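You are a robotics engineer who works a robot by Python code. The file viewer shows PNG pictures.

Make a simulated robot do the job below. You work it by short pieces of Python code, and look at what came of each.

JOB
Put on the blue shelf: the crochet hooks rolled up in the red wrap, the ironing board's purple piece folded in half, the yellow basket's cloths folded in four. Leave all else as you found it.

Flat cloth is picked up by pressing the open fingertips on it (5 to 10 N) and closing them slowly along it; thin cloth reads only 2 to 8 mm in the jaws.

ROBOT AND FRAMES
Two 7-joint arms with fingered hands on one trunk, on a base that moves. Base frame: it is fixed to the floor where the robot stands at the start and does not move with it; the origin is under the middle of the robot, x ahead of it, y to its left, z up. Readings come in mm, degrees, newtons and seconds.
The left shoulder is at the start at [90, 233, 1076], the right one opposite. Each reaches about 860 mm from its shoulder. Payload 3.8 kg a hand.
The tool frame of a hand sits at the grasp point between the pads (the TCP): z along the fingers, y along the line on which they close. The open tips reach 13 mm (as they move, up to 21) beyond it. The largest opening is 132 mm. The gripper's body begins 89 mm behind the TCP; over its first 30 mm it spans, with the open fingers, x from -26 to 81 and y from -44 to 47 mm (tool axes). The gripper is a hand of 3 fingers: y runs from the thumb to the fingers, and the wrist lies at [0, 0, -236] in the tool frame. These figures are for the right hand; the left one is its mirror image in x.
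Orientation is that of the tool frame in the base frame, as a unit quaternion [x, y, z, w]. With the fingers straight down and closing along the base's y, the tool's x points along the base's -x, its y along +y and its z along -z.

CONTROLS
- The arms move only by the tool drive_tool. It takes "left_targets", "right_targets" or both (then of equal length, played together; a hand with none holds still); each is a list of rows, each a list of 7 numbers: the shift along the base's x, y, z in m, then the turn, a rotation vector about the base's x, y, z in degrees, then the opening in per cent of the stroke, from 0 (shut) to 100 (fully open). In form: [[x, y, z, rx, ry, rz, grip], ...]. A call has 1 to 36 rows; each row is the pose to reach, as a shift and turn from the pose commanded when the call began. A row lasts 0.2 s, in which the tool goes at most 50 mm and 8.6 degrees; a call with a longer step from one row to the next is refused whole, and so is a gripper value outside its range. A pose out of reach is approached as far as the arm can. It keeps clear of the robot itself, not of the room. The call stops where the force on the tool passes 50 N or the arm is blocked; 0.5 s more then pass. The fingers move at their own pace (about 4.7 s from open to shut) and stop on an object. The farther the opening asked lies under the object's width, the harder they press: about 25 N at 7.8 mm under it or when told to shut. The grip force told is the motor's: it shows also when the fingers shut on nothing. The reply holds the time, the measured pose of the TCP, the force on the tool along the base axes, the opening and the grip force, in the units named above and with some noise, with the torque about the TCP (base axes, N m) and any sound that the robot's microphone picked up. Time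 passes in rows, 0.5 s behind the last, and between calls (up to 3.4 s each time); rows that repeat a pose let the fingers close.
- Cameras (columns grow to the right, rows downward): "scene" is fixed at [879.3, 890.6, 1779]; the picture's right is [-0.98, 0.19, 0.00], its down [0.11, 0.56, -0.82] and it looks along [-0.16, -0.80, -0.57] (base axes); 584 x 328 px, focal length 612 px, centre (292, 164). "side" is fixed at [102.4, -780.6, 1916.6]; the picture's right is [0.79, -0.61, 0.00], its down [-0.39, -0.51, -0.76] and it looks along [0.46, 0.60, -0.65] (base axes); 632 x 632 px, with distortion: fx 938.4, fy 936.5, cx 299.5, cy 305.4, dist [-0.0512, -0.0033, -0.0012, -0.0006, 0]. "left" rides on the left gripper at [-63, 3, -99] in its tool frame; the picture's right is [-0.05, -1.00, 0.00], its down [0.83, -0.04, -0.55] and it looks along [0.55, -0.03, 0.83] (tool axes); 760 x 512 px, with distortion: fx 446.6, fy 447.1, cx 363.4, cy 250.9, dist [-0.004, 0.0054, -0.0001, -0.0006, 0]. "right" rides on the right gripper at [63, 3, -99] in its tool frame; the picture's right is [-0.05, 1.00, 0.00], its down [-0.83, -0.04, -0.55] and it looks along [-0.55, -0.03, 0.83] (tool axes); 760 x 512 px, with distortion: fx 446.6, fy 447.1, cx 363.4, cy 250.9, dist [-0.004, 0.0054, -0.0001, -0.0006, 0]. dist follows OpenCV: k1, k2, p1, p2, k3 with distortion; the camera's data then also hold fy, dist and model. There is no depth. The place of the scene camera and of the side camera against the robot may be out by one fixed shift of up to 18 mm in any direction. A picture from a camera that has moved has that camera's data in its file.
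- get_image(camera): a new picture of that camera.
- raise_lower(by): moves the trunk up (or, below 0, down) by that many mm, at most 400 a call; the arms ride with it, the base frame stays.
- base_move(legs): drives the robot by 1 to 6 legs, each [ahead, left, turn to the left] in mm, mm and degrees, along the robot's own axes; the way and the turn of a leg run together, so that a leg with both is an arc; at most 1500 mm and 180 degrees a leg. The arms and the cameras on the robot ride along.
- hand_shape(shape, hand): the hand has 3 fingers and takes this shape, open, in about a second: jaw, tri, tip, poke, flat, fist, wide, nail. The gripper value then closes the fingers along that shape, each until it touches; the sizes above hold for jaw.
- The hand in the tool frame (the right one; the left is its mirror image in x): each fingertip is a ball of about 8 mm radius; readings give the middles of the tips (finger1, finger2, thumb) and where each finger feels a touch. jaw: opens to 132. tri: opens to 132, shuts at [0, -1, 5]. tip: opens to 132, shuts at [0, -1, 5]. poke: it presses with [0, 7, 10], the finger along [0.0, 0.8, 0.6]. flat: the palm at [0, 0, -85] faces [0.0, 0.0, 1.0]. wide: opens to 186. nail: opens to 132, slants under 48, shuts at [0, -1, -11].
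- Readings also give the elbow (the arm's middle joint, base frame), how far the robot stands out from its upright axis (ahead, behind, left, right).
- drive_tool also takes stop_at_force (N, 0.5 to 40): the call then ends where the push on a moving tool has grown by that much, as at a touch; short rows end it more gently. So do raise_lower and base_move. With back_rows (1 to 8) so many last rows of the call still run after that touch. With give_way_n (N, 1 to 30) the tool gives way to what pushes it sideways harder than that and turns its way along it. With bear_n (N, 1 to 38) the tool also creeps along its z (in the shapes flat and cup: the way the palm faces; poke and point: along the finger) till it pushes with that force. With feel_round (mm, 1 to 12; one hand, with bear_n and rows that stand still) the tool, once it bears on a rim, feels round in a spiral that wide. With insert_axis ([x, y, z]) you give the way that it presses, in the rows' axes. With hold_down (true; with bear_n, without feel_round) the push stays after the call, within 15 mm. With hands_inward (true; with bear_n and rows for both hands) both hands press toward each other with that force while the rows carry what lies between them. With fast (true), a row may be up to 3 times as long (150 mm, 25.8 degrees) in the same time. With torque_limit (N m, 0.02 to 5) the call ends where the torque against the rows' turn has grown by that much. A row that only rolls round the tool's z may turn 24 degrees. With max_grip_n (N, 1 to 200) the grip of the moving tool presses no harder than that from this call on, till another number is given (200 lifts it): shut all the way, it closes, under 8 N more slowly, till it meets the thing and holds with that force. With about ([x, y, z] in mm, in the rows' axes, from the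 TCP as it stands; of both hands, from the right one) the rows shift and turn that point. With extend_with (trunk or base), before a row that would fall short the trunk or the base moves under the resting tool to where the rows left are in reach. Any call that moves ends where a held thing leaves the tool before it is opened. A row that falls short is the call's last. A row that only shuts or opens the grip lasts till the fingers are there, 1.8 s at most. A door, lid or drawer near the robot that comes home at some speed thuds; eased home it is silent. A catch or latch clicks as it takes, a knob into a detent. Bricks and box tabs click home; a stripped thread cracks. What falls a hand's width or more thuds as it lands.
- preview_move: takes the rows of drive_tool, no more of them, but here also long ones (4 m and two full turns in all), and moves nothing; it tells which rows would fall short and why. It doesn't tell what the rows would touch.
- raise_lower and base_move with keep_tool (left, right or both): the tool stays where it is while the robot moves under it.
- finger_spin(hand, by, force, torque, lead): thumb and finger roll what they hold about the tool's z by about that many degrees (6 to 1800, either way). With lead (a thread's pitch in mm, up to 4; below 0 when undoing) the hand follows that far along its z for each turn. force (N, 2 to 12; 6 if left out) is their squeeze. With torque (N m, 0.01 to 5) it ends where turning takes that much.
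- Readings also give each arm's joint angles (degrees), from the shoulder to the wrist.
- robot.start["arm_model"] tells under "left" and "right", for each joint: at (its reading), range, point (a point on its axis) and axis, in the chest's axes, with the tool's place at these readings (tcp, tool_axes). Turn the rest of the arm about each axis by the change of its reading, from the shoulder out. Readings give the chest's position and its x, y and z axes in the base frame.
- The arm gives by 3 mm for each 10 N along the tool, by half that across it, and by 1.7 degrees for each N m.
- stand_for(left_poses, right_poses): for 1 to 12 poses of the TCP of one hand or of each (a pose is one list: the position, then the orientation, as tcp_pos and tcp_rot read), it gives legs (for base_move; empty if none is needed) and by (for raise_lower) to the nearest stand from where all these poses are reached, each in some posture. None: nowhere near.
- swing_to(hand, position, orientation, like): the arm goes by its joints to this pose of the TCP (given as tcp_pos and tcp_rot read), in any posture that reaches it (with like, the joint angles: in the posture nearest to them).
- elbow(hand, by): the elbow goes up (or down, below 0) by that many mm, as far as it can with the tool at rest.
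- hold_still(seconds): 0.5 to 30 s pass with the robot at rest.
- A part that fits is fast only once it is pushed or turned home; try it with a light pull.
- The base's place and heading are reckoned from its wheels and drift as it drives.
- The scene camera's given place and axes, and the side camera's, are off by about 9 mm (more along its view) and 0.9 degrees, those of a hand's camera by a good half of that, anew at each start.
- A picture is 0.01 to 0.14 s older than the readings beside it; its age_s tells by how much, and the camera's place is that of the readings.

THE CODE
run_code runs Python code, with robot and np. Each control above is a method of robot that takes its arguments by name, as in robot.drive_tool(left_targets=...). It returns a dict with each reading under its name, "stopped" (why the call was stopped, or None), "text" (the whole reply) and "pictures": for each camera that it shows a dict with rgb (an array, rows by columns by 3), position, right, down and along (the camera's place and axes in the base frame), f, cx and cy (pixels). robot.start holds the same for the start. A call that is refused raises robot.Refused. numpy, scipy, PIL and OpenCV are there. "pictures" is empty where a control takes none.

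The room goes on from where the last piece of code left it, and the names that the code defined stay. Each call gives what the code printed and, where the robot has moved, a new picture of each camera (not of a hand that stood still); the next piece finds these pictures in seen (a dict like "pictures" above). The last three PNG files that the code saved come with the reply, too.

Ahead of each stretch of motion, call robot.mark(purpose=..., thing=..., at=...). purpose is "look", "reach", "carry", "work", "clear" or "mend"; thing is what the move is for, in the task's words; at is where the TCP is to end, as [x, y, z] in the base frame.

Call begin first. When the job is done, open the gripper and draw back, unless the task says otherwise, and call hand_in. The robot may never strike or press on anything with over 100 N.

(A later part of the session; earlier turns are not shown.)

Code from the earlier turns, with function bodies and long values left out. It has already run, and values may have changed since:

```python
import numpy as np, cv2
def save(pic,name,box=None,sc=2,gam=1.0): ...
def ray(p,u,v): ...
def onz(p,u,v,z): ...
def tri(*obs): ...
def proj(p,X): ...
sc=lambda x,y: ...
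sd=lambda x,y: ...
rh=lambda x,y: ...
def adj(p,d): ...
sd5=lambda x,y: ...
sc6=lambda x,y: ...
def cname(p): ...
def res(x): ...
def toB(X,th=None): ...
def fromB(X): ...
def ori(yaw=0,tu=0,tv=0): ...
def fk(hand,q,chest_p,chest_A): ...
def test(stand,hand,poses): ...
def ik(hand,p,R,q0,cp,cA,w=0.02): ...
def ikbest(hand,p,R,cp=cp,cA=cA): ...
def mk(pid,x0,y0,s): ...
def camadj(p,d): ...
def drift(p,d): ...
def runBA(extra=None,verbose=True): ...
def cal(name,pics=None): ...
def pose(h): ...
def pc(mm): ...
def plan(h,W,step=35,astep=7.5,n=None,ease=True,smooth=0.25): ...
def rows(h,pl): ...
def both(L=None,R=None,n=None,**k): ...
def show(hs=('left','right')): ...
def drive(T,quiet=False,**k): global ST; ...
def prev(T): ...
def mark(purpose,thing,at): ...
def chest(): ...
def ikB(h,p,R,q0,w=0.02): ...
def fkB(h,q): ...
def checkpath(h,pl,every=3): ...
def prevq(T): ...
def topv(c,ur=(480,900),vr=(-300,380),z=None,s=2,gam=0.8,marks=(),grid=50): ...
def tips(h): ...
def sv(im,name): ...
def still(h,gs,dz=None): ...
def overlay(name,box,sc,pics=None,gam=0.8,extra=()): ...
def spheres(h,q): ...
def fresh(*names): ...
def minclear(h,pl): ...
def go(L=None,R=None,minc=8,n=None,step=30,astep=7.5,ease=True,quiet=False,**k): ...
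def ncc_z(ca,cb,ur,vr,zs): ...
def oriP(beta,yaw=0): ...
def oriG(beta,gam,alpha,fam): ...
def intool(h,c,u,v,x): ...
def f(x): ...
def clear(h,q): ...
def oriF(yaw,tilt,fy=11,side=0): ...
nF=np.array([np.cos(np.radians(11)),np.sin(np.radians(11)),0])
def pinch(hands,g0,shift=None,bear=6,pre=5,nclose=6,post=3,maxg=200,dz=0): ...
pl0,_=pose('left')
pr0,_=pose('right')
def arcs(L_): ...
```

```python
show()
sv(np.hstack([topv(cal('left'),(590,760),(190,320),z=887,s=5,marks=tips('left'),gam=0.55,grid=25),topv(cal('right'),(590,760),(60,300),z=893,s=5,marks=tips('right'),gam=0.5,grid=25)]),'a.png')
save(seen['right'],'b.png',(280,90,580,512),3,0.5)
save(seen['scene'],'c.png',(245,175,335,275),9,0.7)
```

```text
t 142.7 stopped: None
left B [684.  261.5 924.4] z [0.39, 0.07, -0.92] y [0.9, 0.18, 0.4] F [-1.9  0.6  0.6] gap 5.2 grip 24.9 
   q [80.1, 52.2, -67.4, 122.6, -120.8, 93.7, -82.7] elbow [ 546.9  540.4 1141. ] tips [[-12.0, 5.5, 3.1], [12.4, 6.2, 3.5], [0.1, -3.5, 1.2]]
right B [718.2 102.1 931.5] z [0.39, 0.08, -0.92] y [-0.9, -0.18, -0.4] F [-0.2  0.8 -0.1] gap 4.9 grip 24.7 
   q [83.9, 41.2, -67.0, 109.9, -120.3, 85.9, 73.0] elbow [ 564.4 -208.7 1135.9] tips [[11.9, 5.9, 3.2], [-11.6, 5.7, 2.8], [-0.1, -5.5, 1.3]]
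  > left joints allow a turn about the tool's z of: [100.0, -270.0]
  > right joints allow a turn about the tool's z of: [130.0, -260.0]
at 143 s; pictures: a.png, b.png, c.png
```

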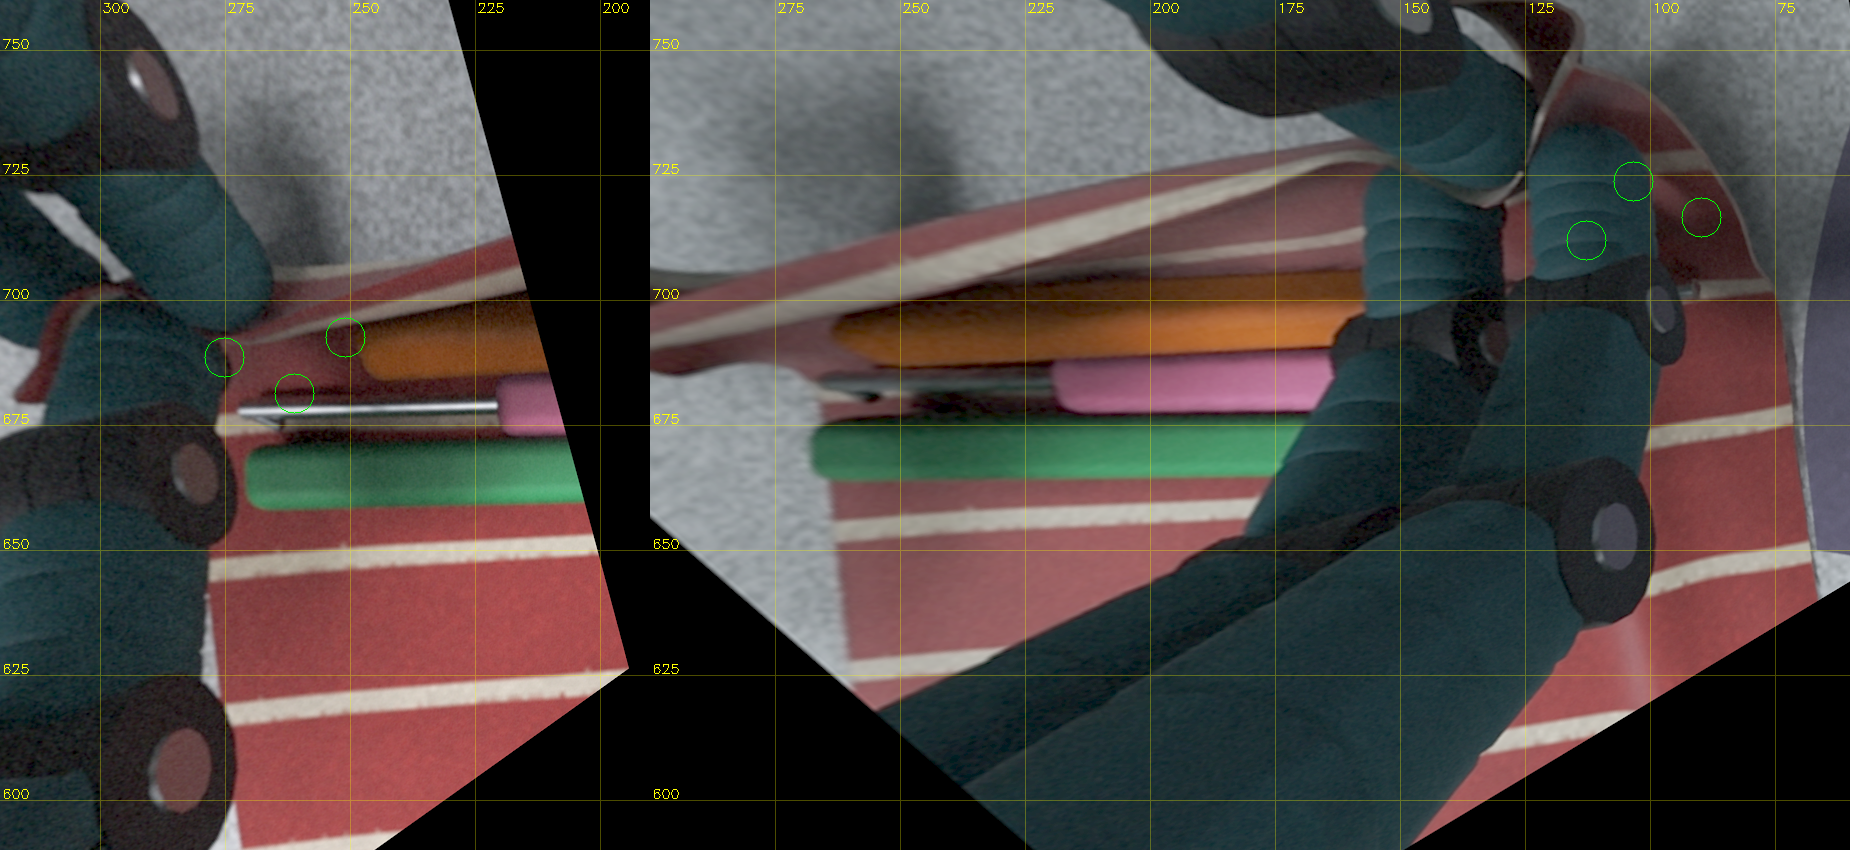

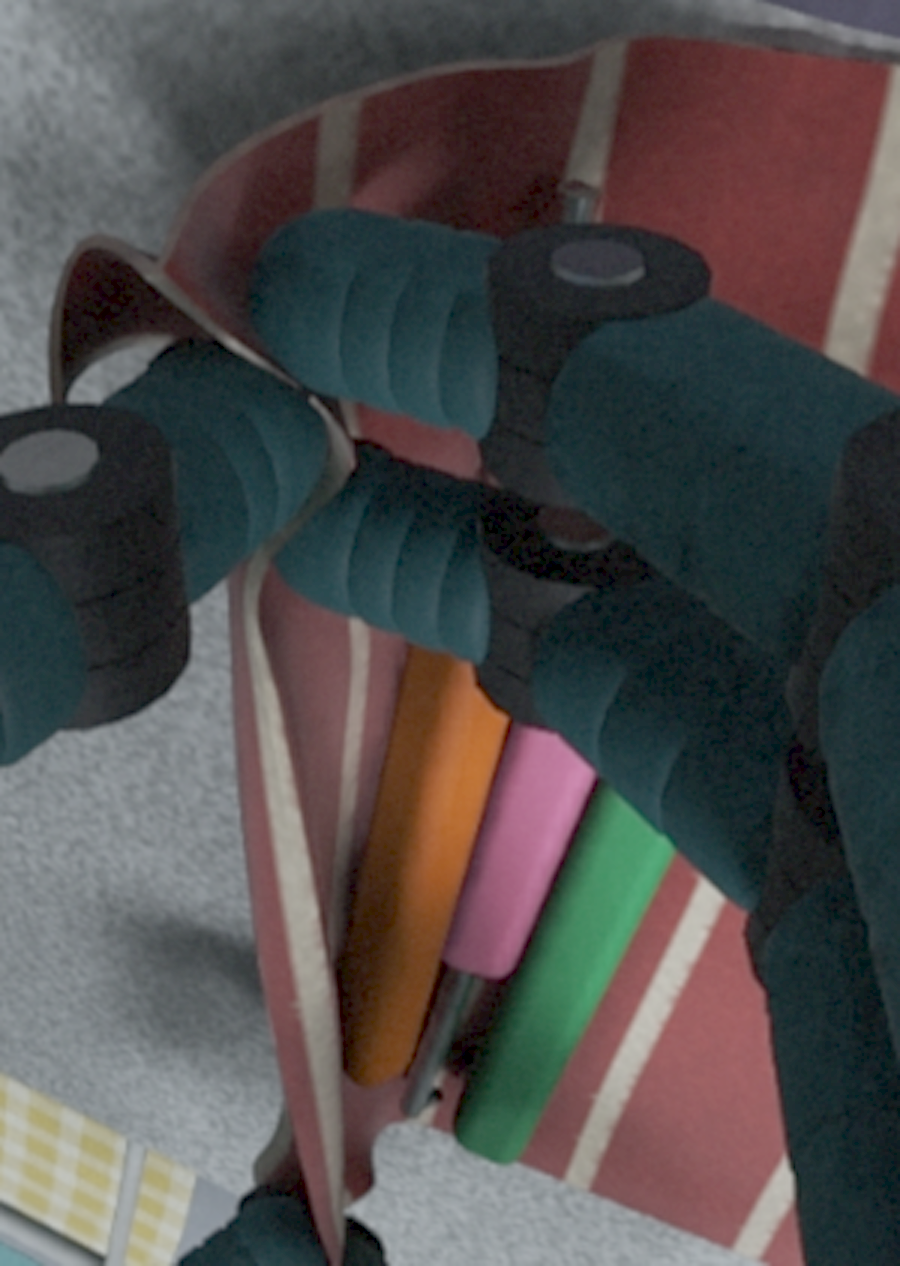

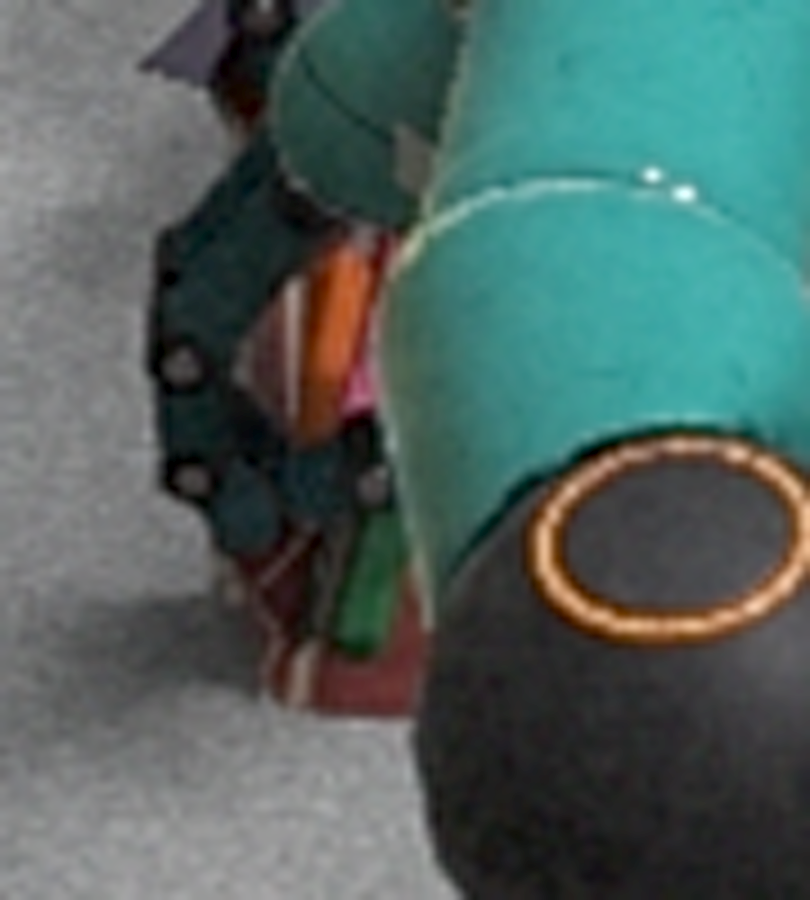

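```python
mark("work","red wrap",(663,258,914))
go(L=[((672,260,923),oriF(9,33,fy=9),None),((663,258,914),oriF(7,42,fy=7),None)],R=[((702,99,931),oriF(189,33,fy=9),None),((688,97,921),oriF(187,42,fy=7),None)],step=6,astep=4)
F=fresh('left','right','scene')
save(F['right'],'a.png',(280,90,600,512),3,0.5)
save(F['left'],'b.png',(280,0,640,340),3,0.5)
```

```text
left clear (71, 'fing', 'bshelf', 0) ikerr 0.0
right clear (93, 'palm', 'blue', 0) ikerr 0.0
t 144.7 stopped: None
left B [663.  258.2 913.6] z [0.66, 0.08, -0.74] y [0.74, 0.1, 0.67] F [-2.5  1.1  1.2] gap 5.1 grip 24.8 
   q [77.4, 49.8, -78.2, 135.8, -147.6, 100.4, -72.1] elbow [ 546.1  534.7 1116.9] tips [[-10.8, 5.8, 1.2], [12.4, 6.2, 3.5], [0.1, -3.5, 1.2]]
right B [687.6  97.1 921.3] z [0.66, 0.08, -0.74] y [-0.74, -0.09, -0.67] F [-0.   0.9 -0.3] gap 4.7 grip 24.7 
   q [78.2, 41.7, -74.1, 127.0, -147.9, 91.9, 92.0] elbow [ 553.2 -220.2 1104.1] tips [[11.9, 5.9, 3.2], [-11.6, 5.7, 2.8], [-0.5, -4.8, 1.6]]
  > left joints allow a turn about the tool's z of: [160.0, -270.0]
  > right joints allow a turn about the tool's z of: [110.0, -340.0]
at 145 s; pictures: scene, right, left, side, a.png, b.png
```

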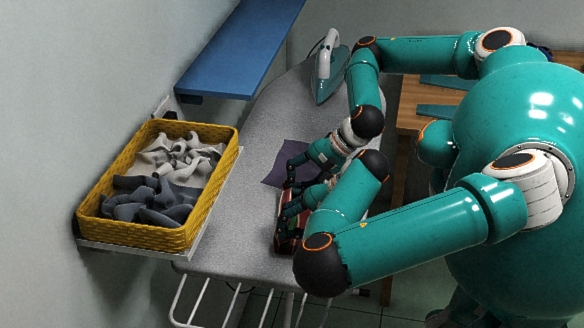

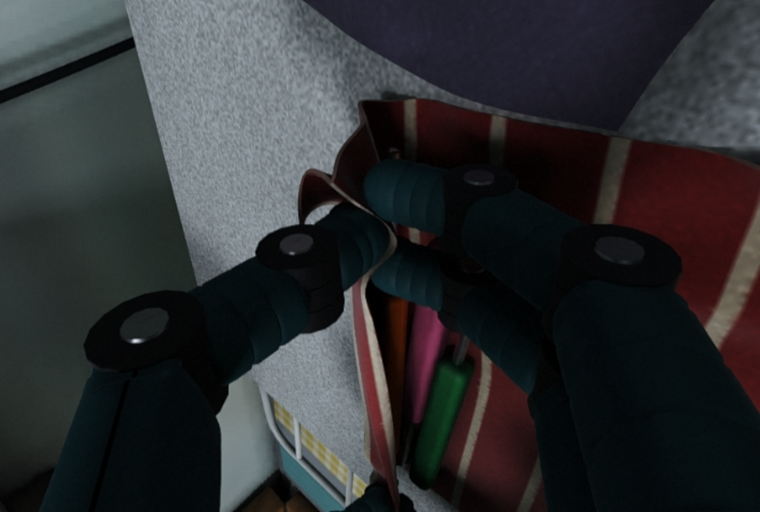

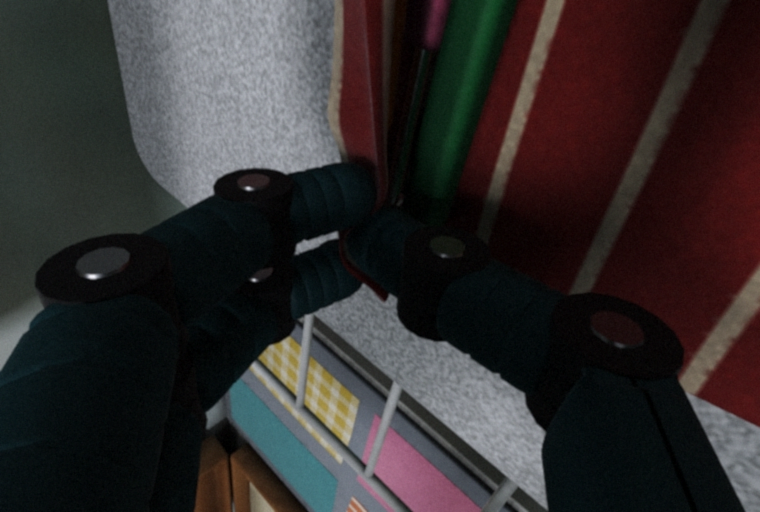

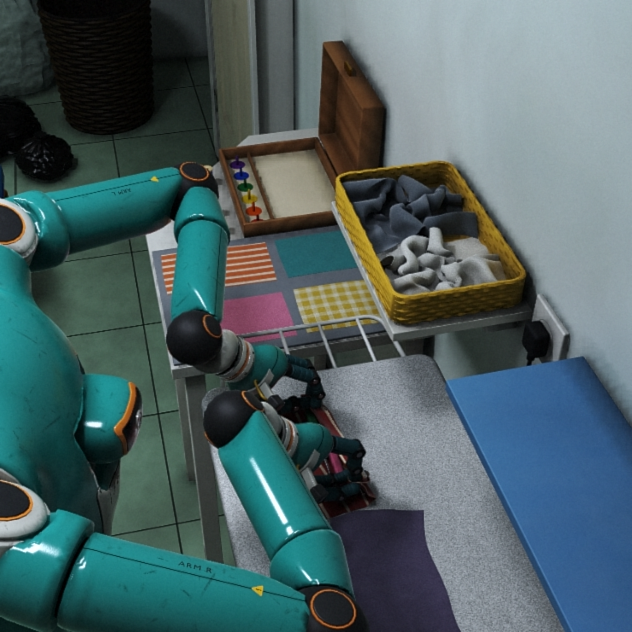

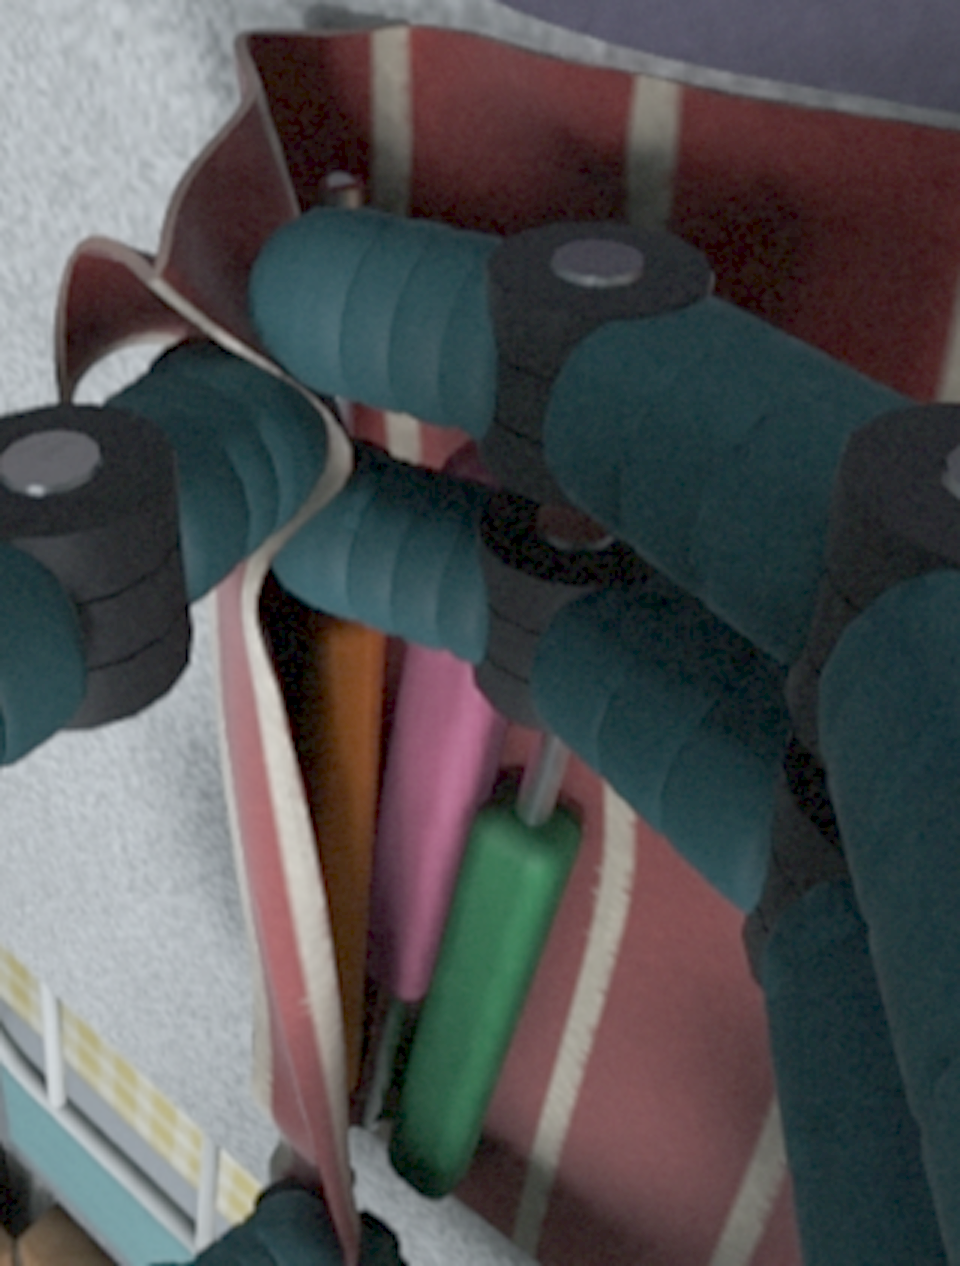

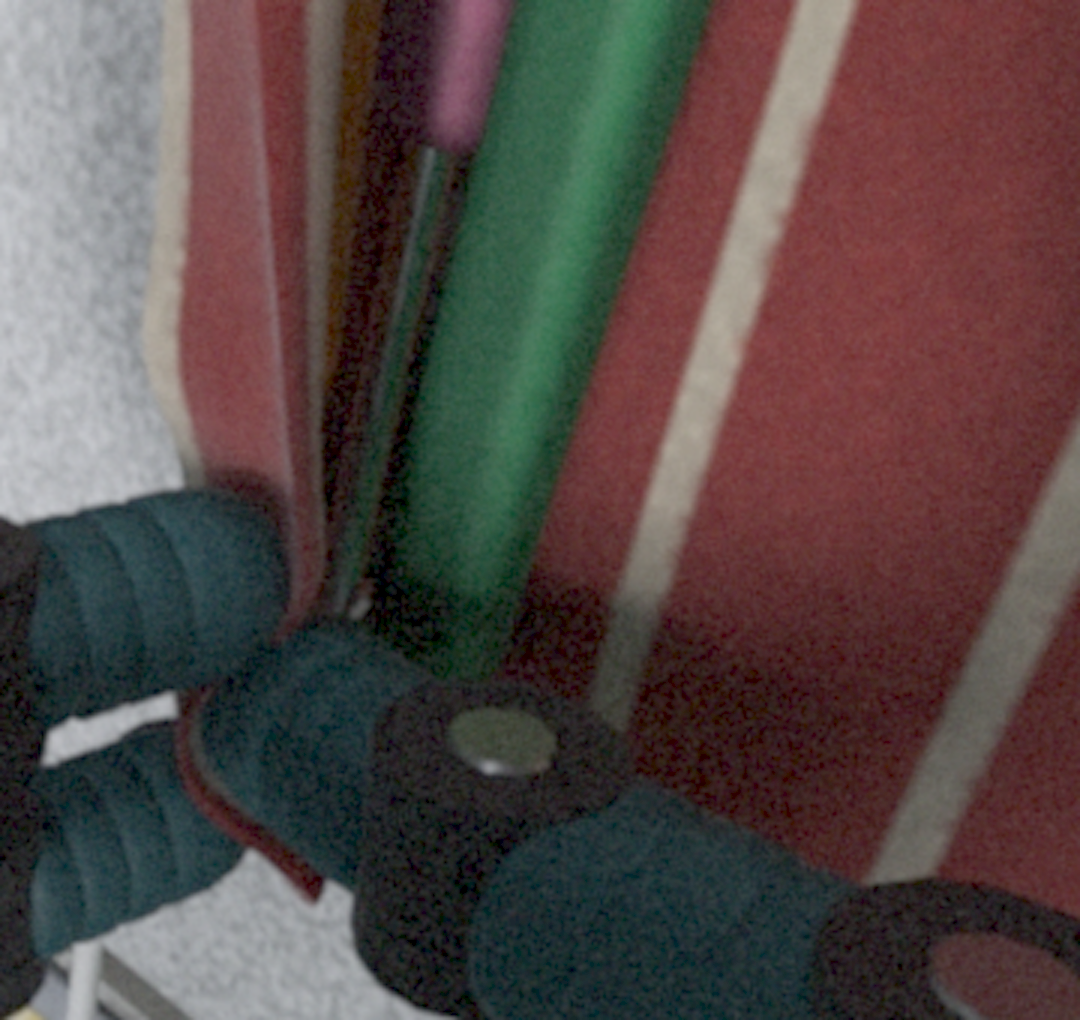

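```python
cr=cal('right');cl=cal('left')
print('green neck/end (right cam)',toB(onz(cr,458,362,891)),toB(onz(cr,424,476,891)))
print('green (left cam)',toB(onz(cl,478,20,884)),toB(onz(cl,432,205,884)))
print('stripe4 r',toB(onz(cr,498,120,885)),toB(onz(cr,486,360,885)),toB(onz(cr,454,505,885)),'l',toB(onz(cl,555,3,878)),toB(onz(cl,484,240,878)))
print('orange tip',toB(onz(cr,394,151,890)))
print(tips('left'),tips('right'))
sv(topv(cr,(600,740),(50,300),z=890,s=5,marks=tips('right'),gam=0.5,grid=25),'a.png')
save(seen['side'],'b.png',(270,370,400,530),8,0.7)
```

```text
green neck/end (right cam) [666.4 161.8 891. ] [667.8 254.8 891. ]
green (left cam) [663.5 210.2 884. ] [662.1 261.3 884. ]
stripe4 r [675.3  73.8 885. ] [658.6 159.5 885. ] [650.7 271.4 885. ] l [649.4 203.7 878. ] [645.  267.1 878. ]
orange tip [704.3  91.2 890. ]
[[669.5 248.1 916.6]
 [668.4 271.4 915.1]
 [661.2 258.  910.4]] [[686.8  85.  914.9]
 [683.8 108.3 915.4]
 [692.1  98.1 923.3]]
at 145 s; pictures: a.png, b.png
```

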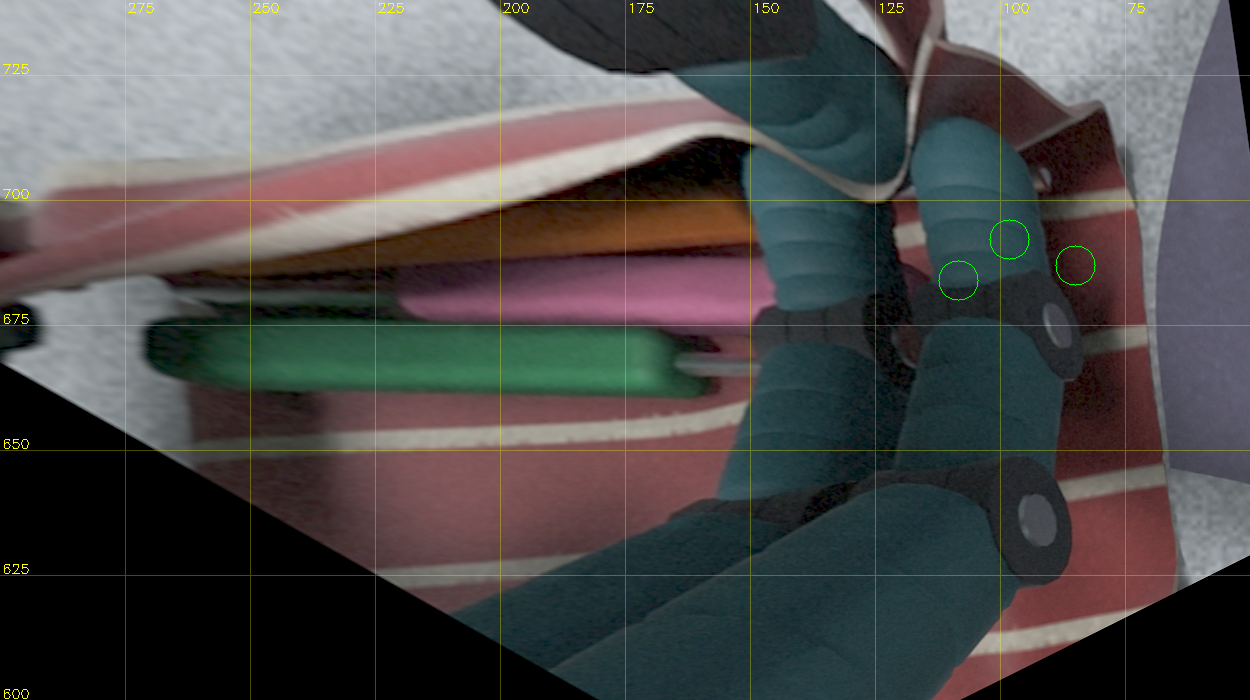

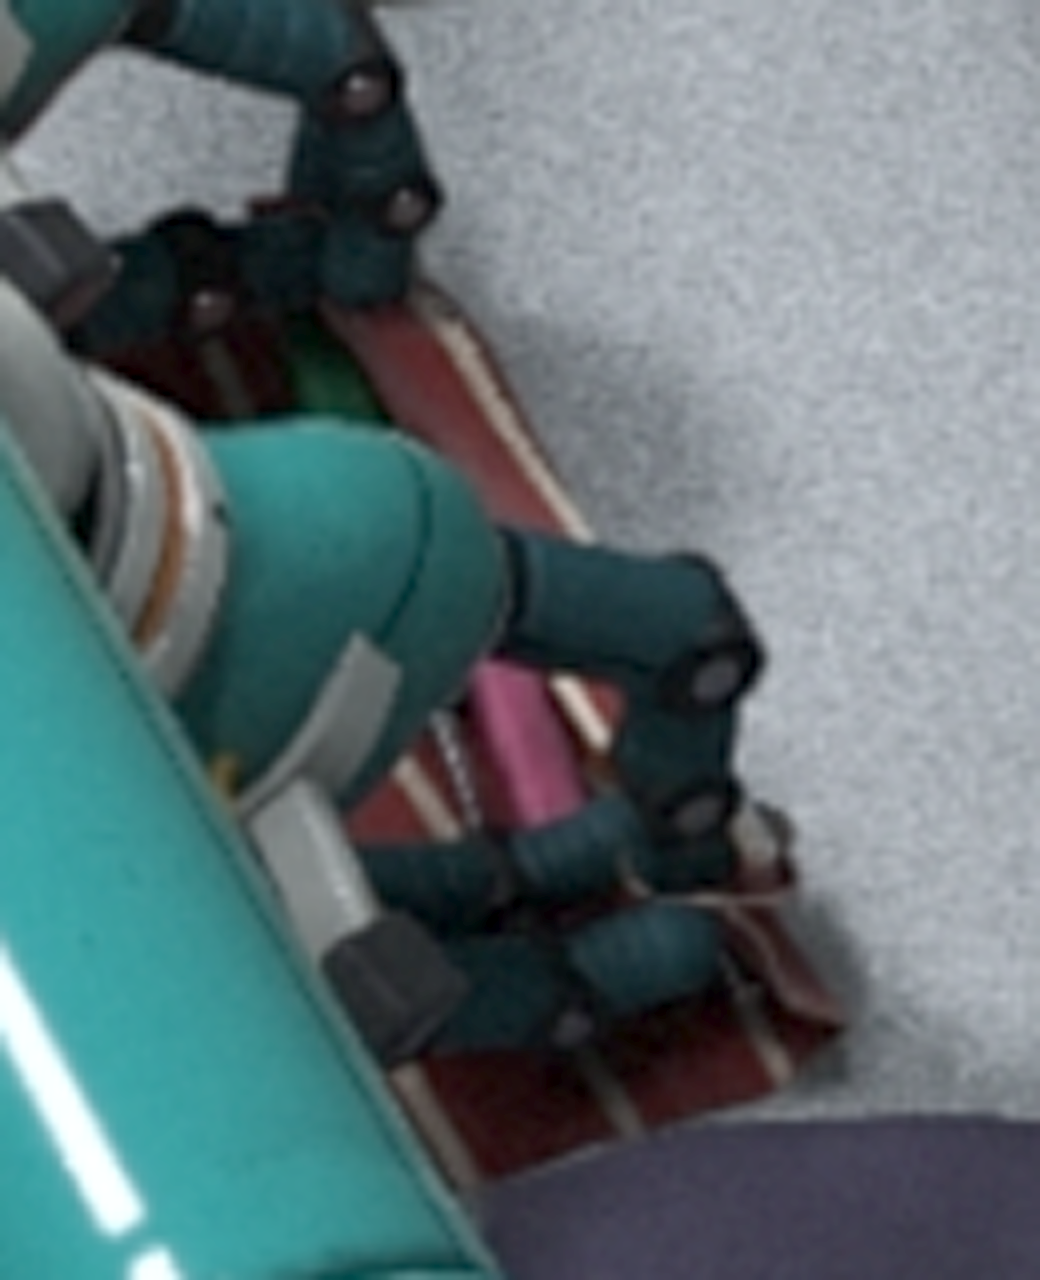

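```python
go(L=[((660,257,911),oriF(5,44,fy=5),None)],R=[((673,97,914),oriF(185,44,fy=5),None)],step=5,astep=4,ease=False,quiet=True)
mark("clear","red wrap",(610,252,960))
pl,Rl=pose('left');pr,Rr=pose('right')
go(L=[(pl+[0,0,3],None,pc(16),1)],R=[(pr+[0,0,3],None,pc(16),1)],ease=False,quiet=True)
go(L=[(pl+[-24,-2,16],None,pc(22),8),((605,252,965),oriF(5,15,fy=5),pc(34))],R=[(pr+[-24,-2,16],None,pc(22),8),((615,100,972),oriF(185,15,fy=5),pc(34))],step=15)
F=fresh('left','right','scene','side')
save(F['scene'],'a.png',(245,175,355,275),9,0.7)
save(F['side'],'b.png',(210,370,400,550),6,0.7)
```

```text
left clear (107, 'fing', 'bshelf', 0) ikerr 0.0
right clear (102, 'fore', 'iron', 0) ikerr 0.0
t 149.3 stopped: None
left B [605.  252.5 964.8] z [0.26, 0.02, -0.97] y [0.96, 0.08, 0.26] F [-1.3  0.8  0.6] gap 33.0 grip 0.0 
   q [87.7, 56.1, -66.1, 133.0, -103.0, 94.1, -79.4] elbow [ 547.4  547.1 1185. ] tips [[-11.5, 24.8, 6.0], [11.8, 24.7, 5.8], [0.2, -25.8, 4.5]]
right B [615.4  99.9 972. ] z [0.25, 0.02, -0.97] y [-0.96, -0.09, -0.26] F [-0.3  0.2  0.1] gap 32.3 grip 0.0 
   q [89.0, 41.4, -63.5, 123.1, -105.1, 97.9, 91.7] elbow [ 570.3 -201.9 1163. ] tips [[11.7, 25.6, 6.4], [-12.3, 25.3, 4.9], [-0.5, -26.6, 4.0]]
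  > left joints allow a turn about the tool's z of: [90.0, -250.0]
  > right joints allow a turn about the tool's z of: [80.0, -260.0]
at 149 s; pictures: scene, right, left, side, a.png, b.png
```

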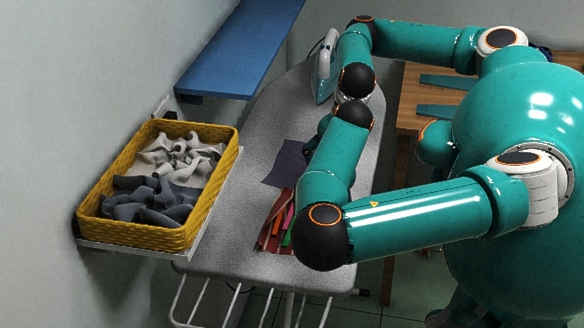

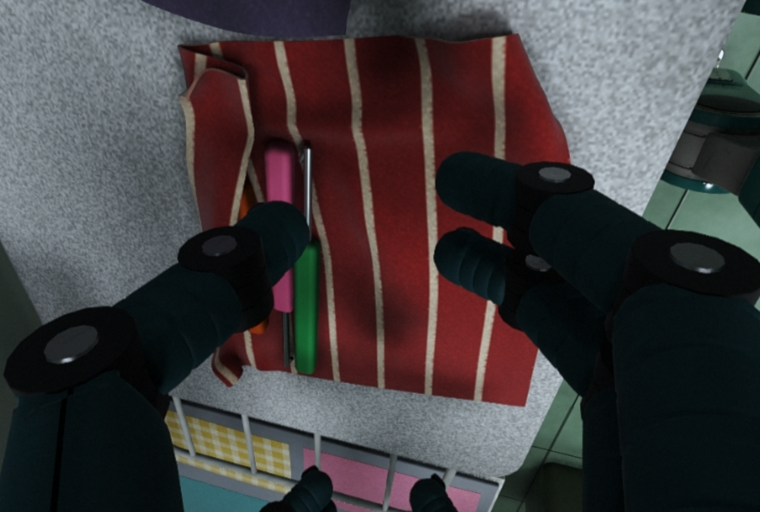

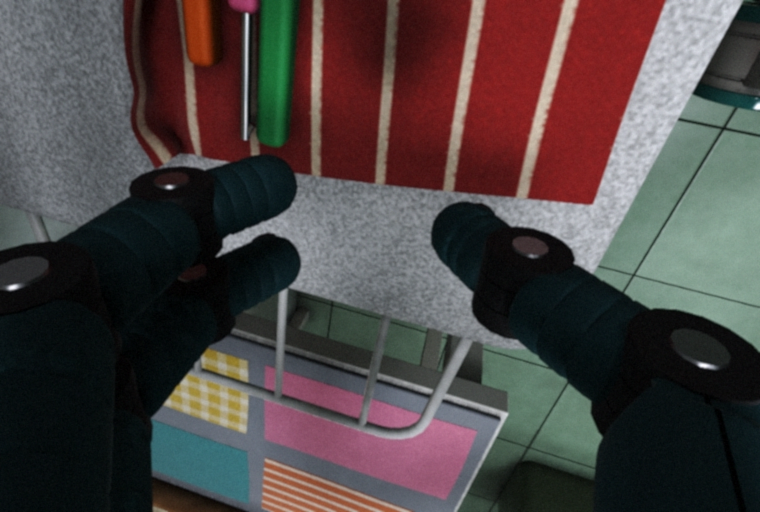

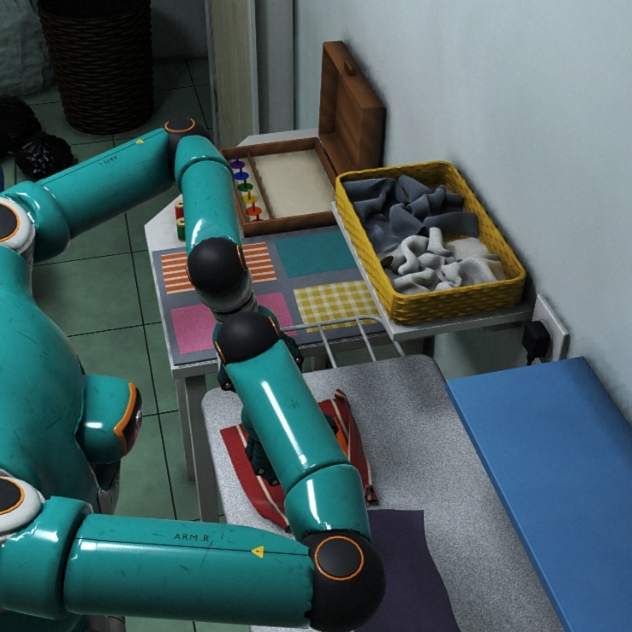

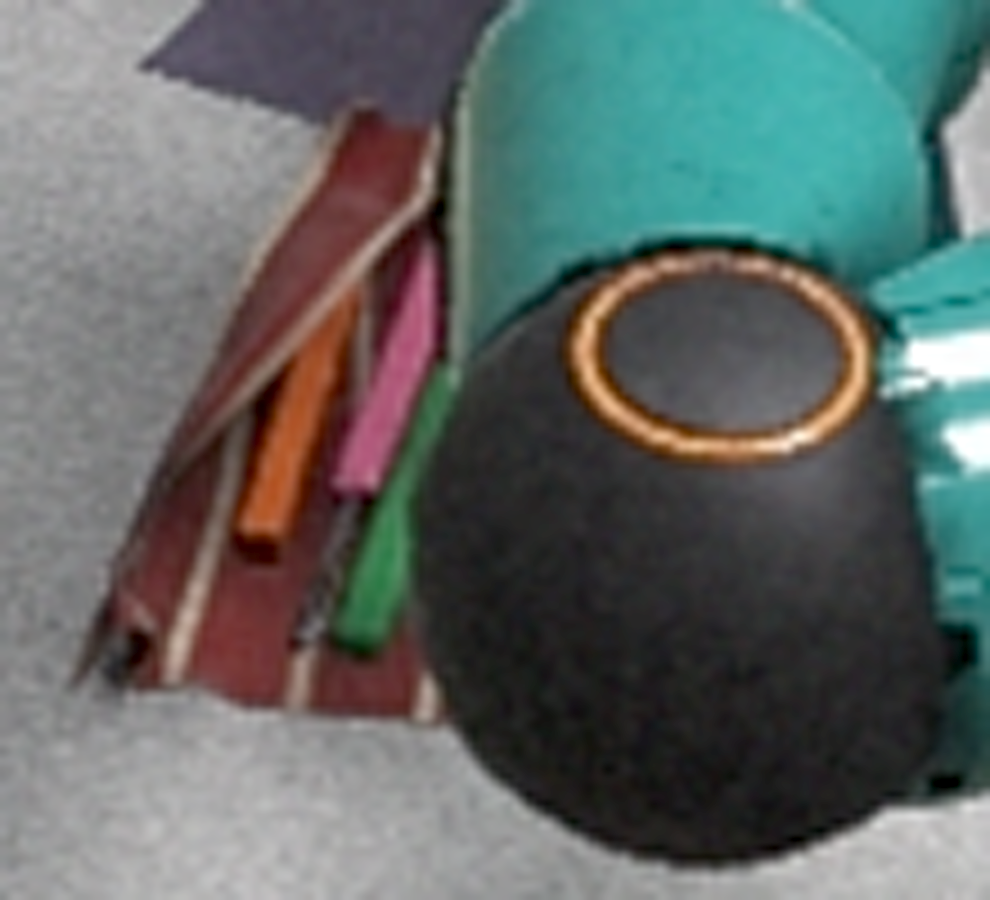

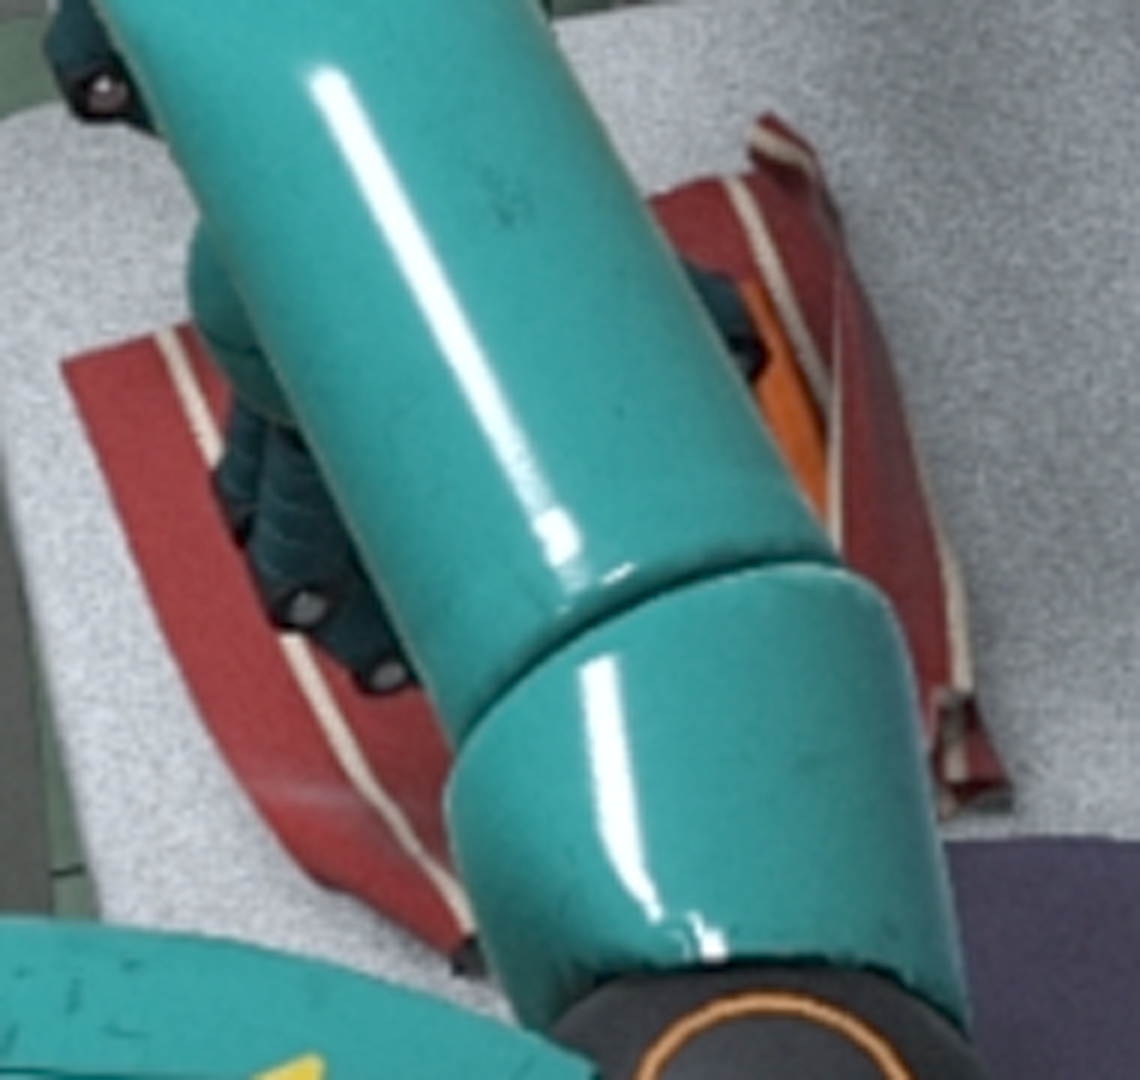

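```python
save(seen['right'],'a.png',(150,20,370,410),4,0.6)
save(seen['side'],'b.png',(315,380,395,515),11,0.6)
save(seen['scene'],'c.png',(248,180,303,260),16,0.6)
```

```text
at 149 s; pictures: a.png, b.png, c.png
```

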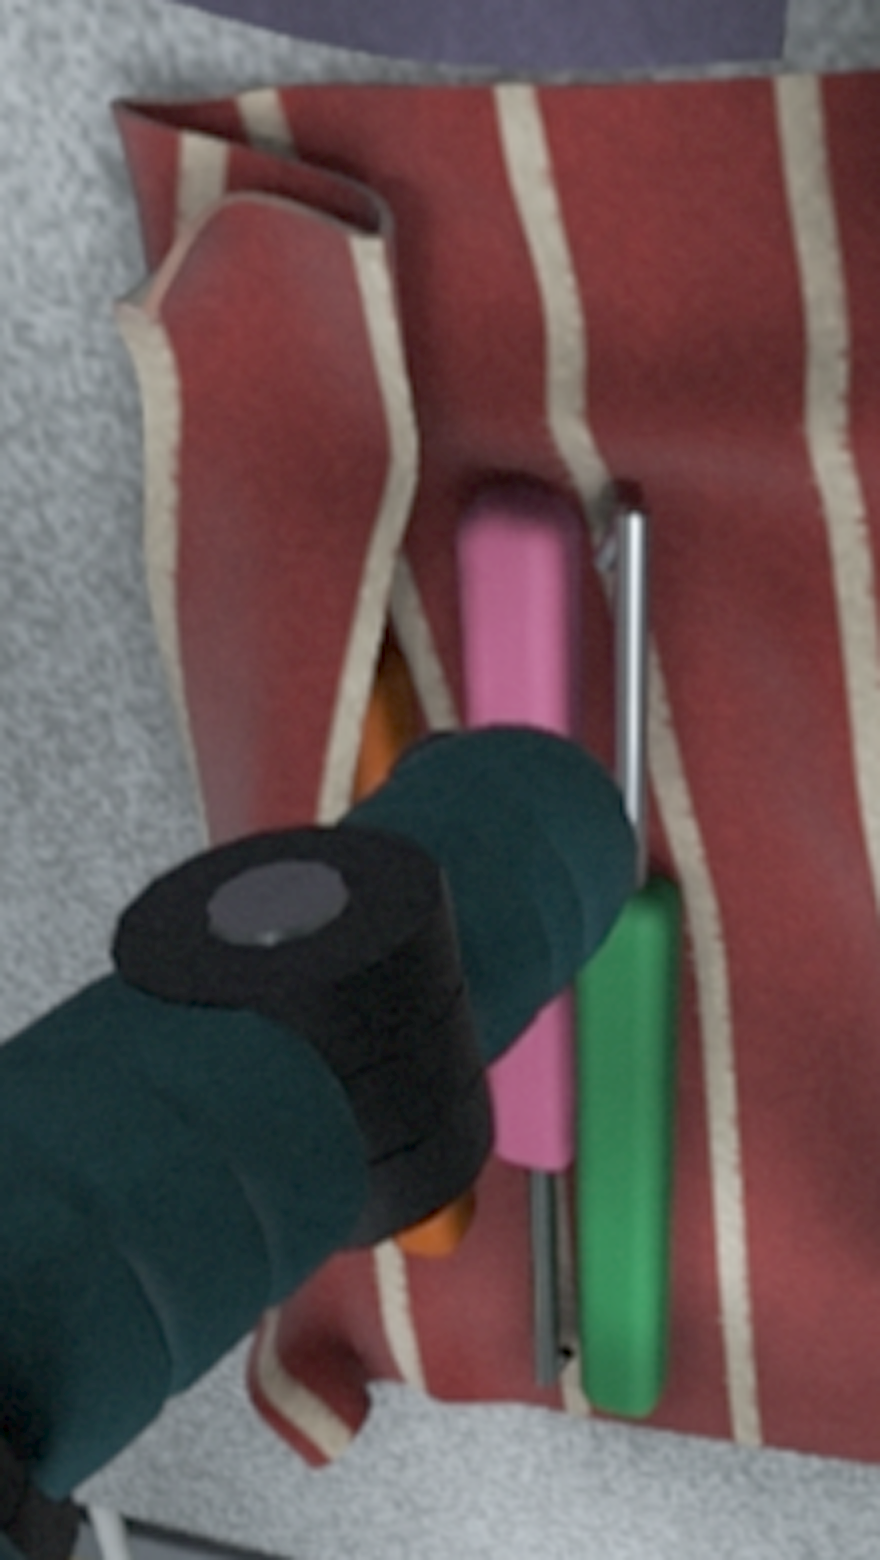

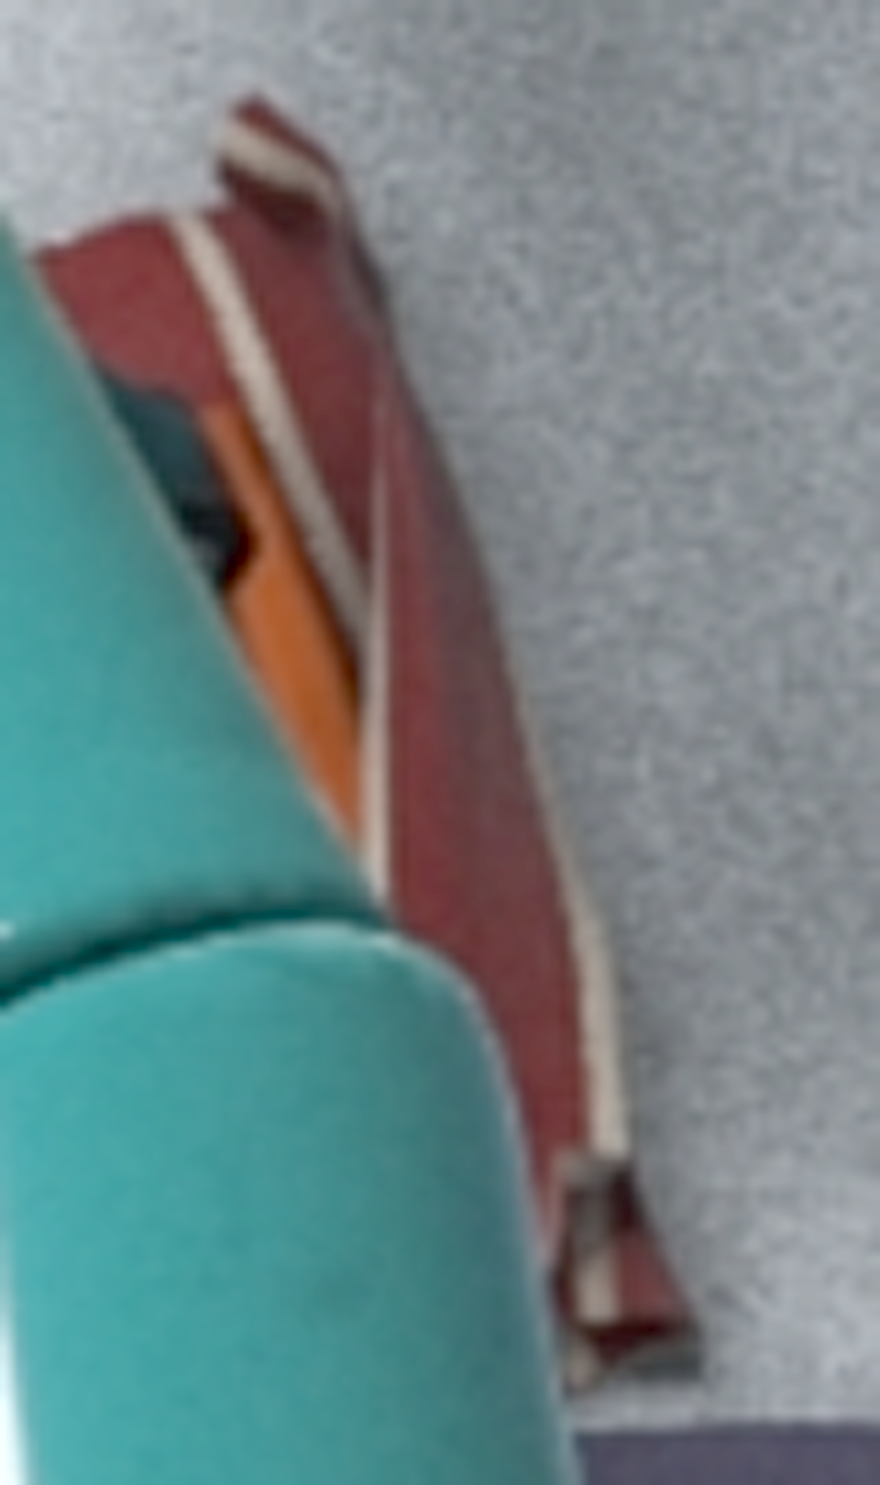

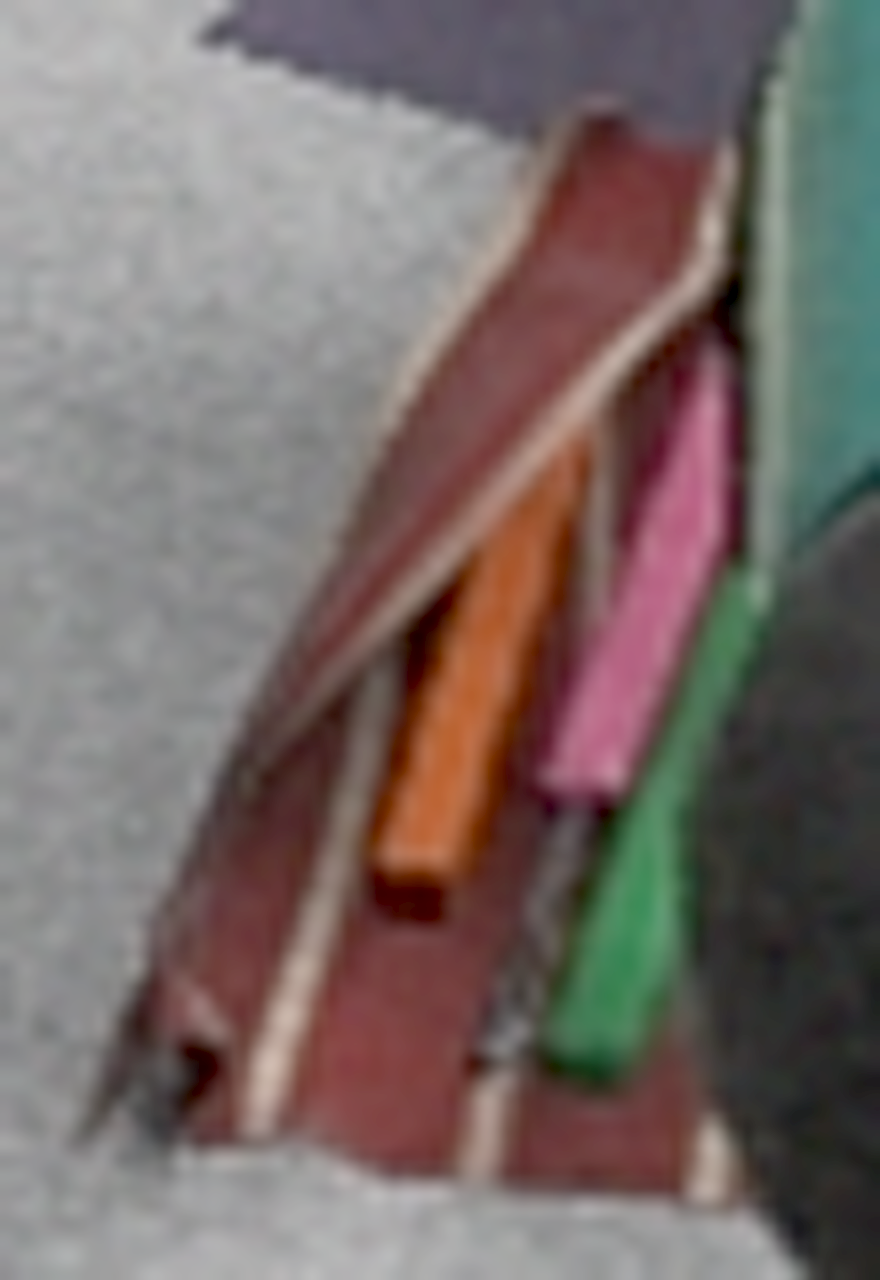

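```python
cs,cc,cr,cl=cal('side'),cal('scene'),cal('right'),cal('left')
A=lambda x,y:(150+(x+.5)/4-.5,20+(y+.5)/4-.5);Bs=lambda x,y:(315+(x+.5)/11-.5,380+(y+.5)/11-.5);Cs=lambda x,y:(248+(x+.5)/16-.5,180+(y+.5)/16-.5)
def T2(*o):
    X,e=tri(*[(c,*uv) for c,uv in o]);return toB(X),e
print('right corner of tail',T2((cs,Bs(590,1165)),(cc,Cs(585,108))))
print('crest left end',T2((cs,Bs(240,115)),(cc,Cs(205,1010))))
print('orange end',T2((cs,Bs(215,405)),(cc,Cs(420,860))))
print('tail left corner',toB(onz(cc,*Cs(80,1140),885)))
for nm,uv in[('tail edge',Cs(480,280)),('tail edge',Cs(400,400)),('tail edge',Cs(330,580)),('tail edge',Cs(170,920))]: print(nm,toB(onz(cc,*uv,892)),toB(onz(cc,*uv,885)))
print('fold F right cam',toB(onz(cr,*A(115,102),886)),'tail edge',toB(onz(cr,*A(150,450),893)),toB(onz(cr,*A(190,750),890)),'crest',toB(onz(cr,*A(400,450),902)))
print('hooks',[toB(onz(cr,*A(*uv),895)) for uv in[(520,500),(520,1160),(635,890),(620,1410),(430,1240)]])
print('near edge',[toB(onz(cr,*uv,885)) for uv in[(520,35),(568,150),(540,350),(525,405)]],toB(onz(cl,594,204,878)))
print('left cam crest',[toB(onz(cl,*uv,902)) for uv in[(133,20),(135,110),(165,160)]],'stripe6',toB(onz(cl,196,150,879)),'green end',toB(onz(cl,273,143,886)))
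sv(np.hstack([topv(cr,(490,770),(40,310),z=886,s=3.4,gam=0.6,grid=25),topv(cc,(490,770),(40,310),z=886,s=3.4,gam=0.6,grid=25)]),'a.png')
```

```text
right corner of tail (array([703.4,  96.7, 910.4]), [0.2, 0.2])
crest left end (array([710.3, 285.7, 905.7]), [0.1, 0.1])
orange end (array([694. , 242.1, 896.7]), [1.5, 1.5])
tail left corner [726.2 291.4 885. ]
tail edge [714.4 115.9 892. ] [716.6 107.4 885. ]
tail edge [719.2 144.5 892. ] [721.4 136.3 885. ]
tail edge [719.4 184.4 892. ] [721.6 176.5 885. ]
tail edge [723.3 255.7 892. ] [725.5 248.3 885. ]
fold F right cam [721.8  79.1 886. ] tail edge [721.1 115.1 893. ] [726.4 157.6 890. ] crest [684.3 107.3 902. ]
hooks [array([674.3, 114.2, 895. ]), array([682.4, 214.6, 895. ]), array([662.9, 163.8, 895. ]), array([669.6, 264.8, 895. ]), array([698.7, 235.3, 895. ])]
near edge [array([582.8,  64.9, 885. ]), array([555.3, 104.5, 885. ]), array([538.1, 214.9, 885. ]), array([534.9, 261.4, 885. ])] [527.6 267.8 878. ]
left cam crest [array([716.2, 227.5, 902. ]), array([721.7, 262.7, 902. ]), array([710.4, 282.7, 902. ])] stripe6 [709.7 286.3 879. ] green end [666.3 270.3 886. ]
at 149 s; pictures: a.png
```

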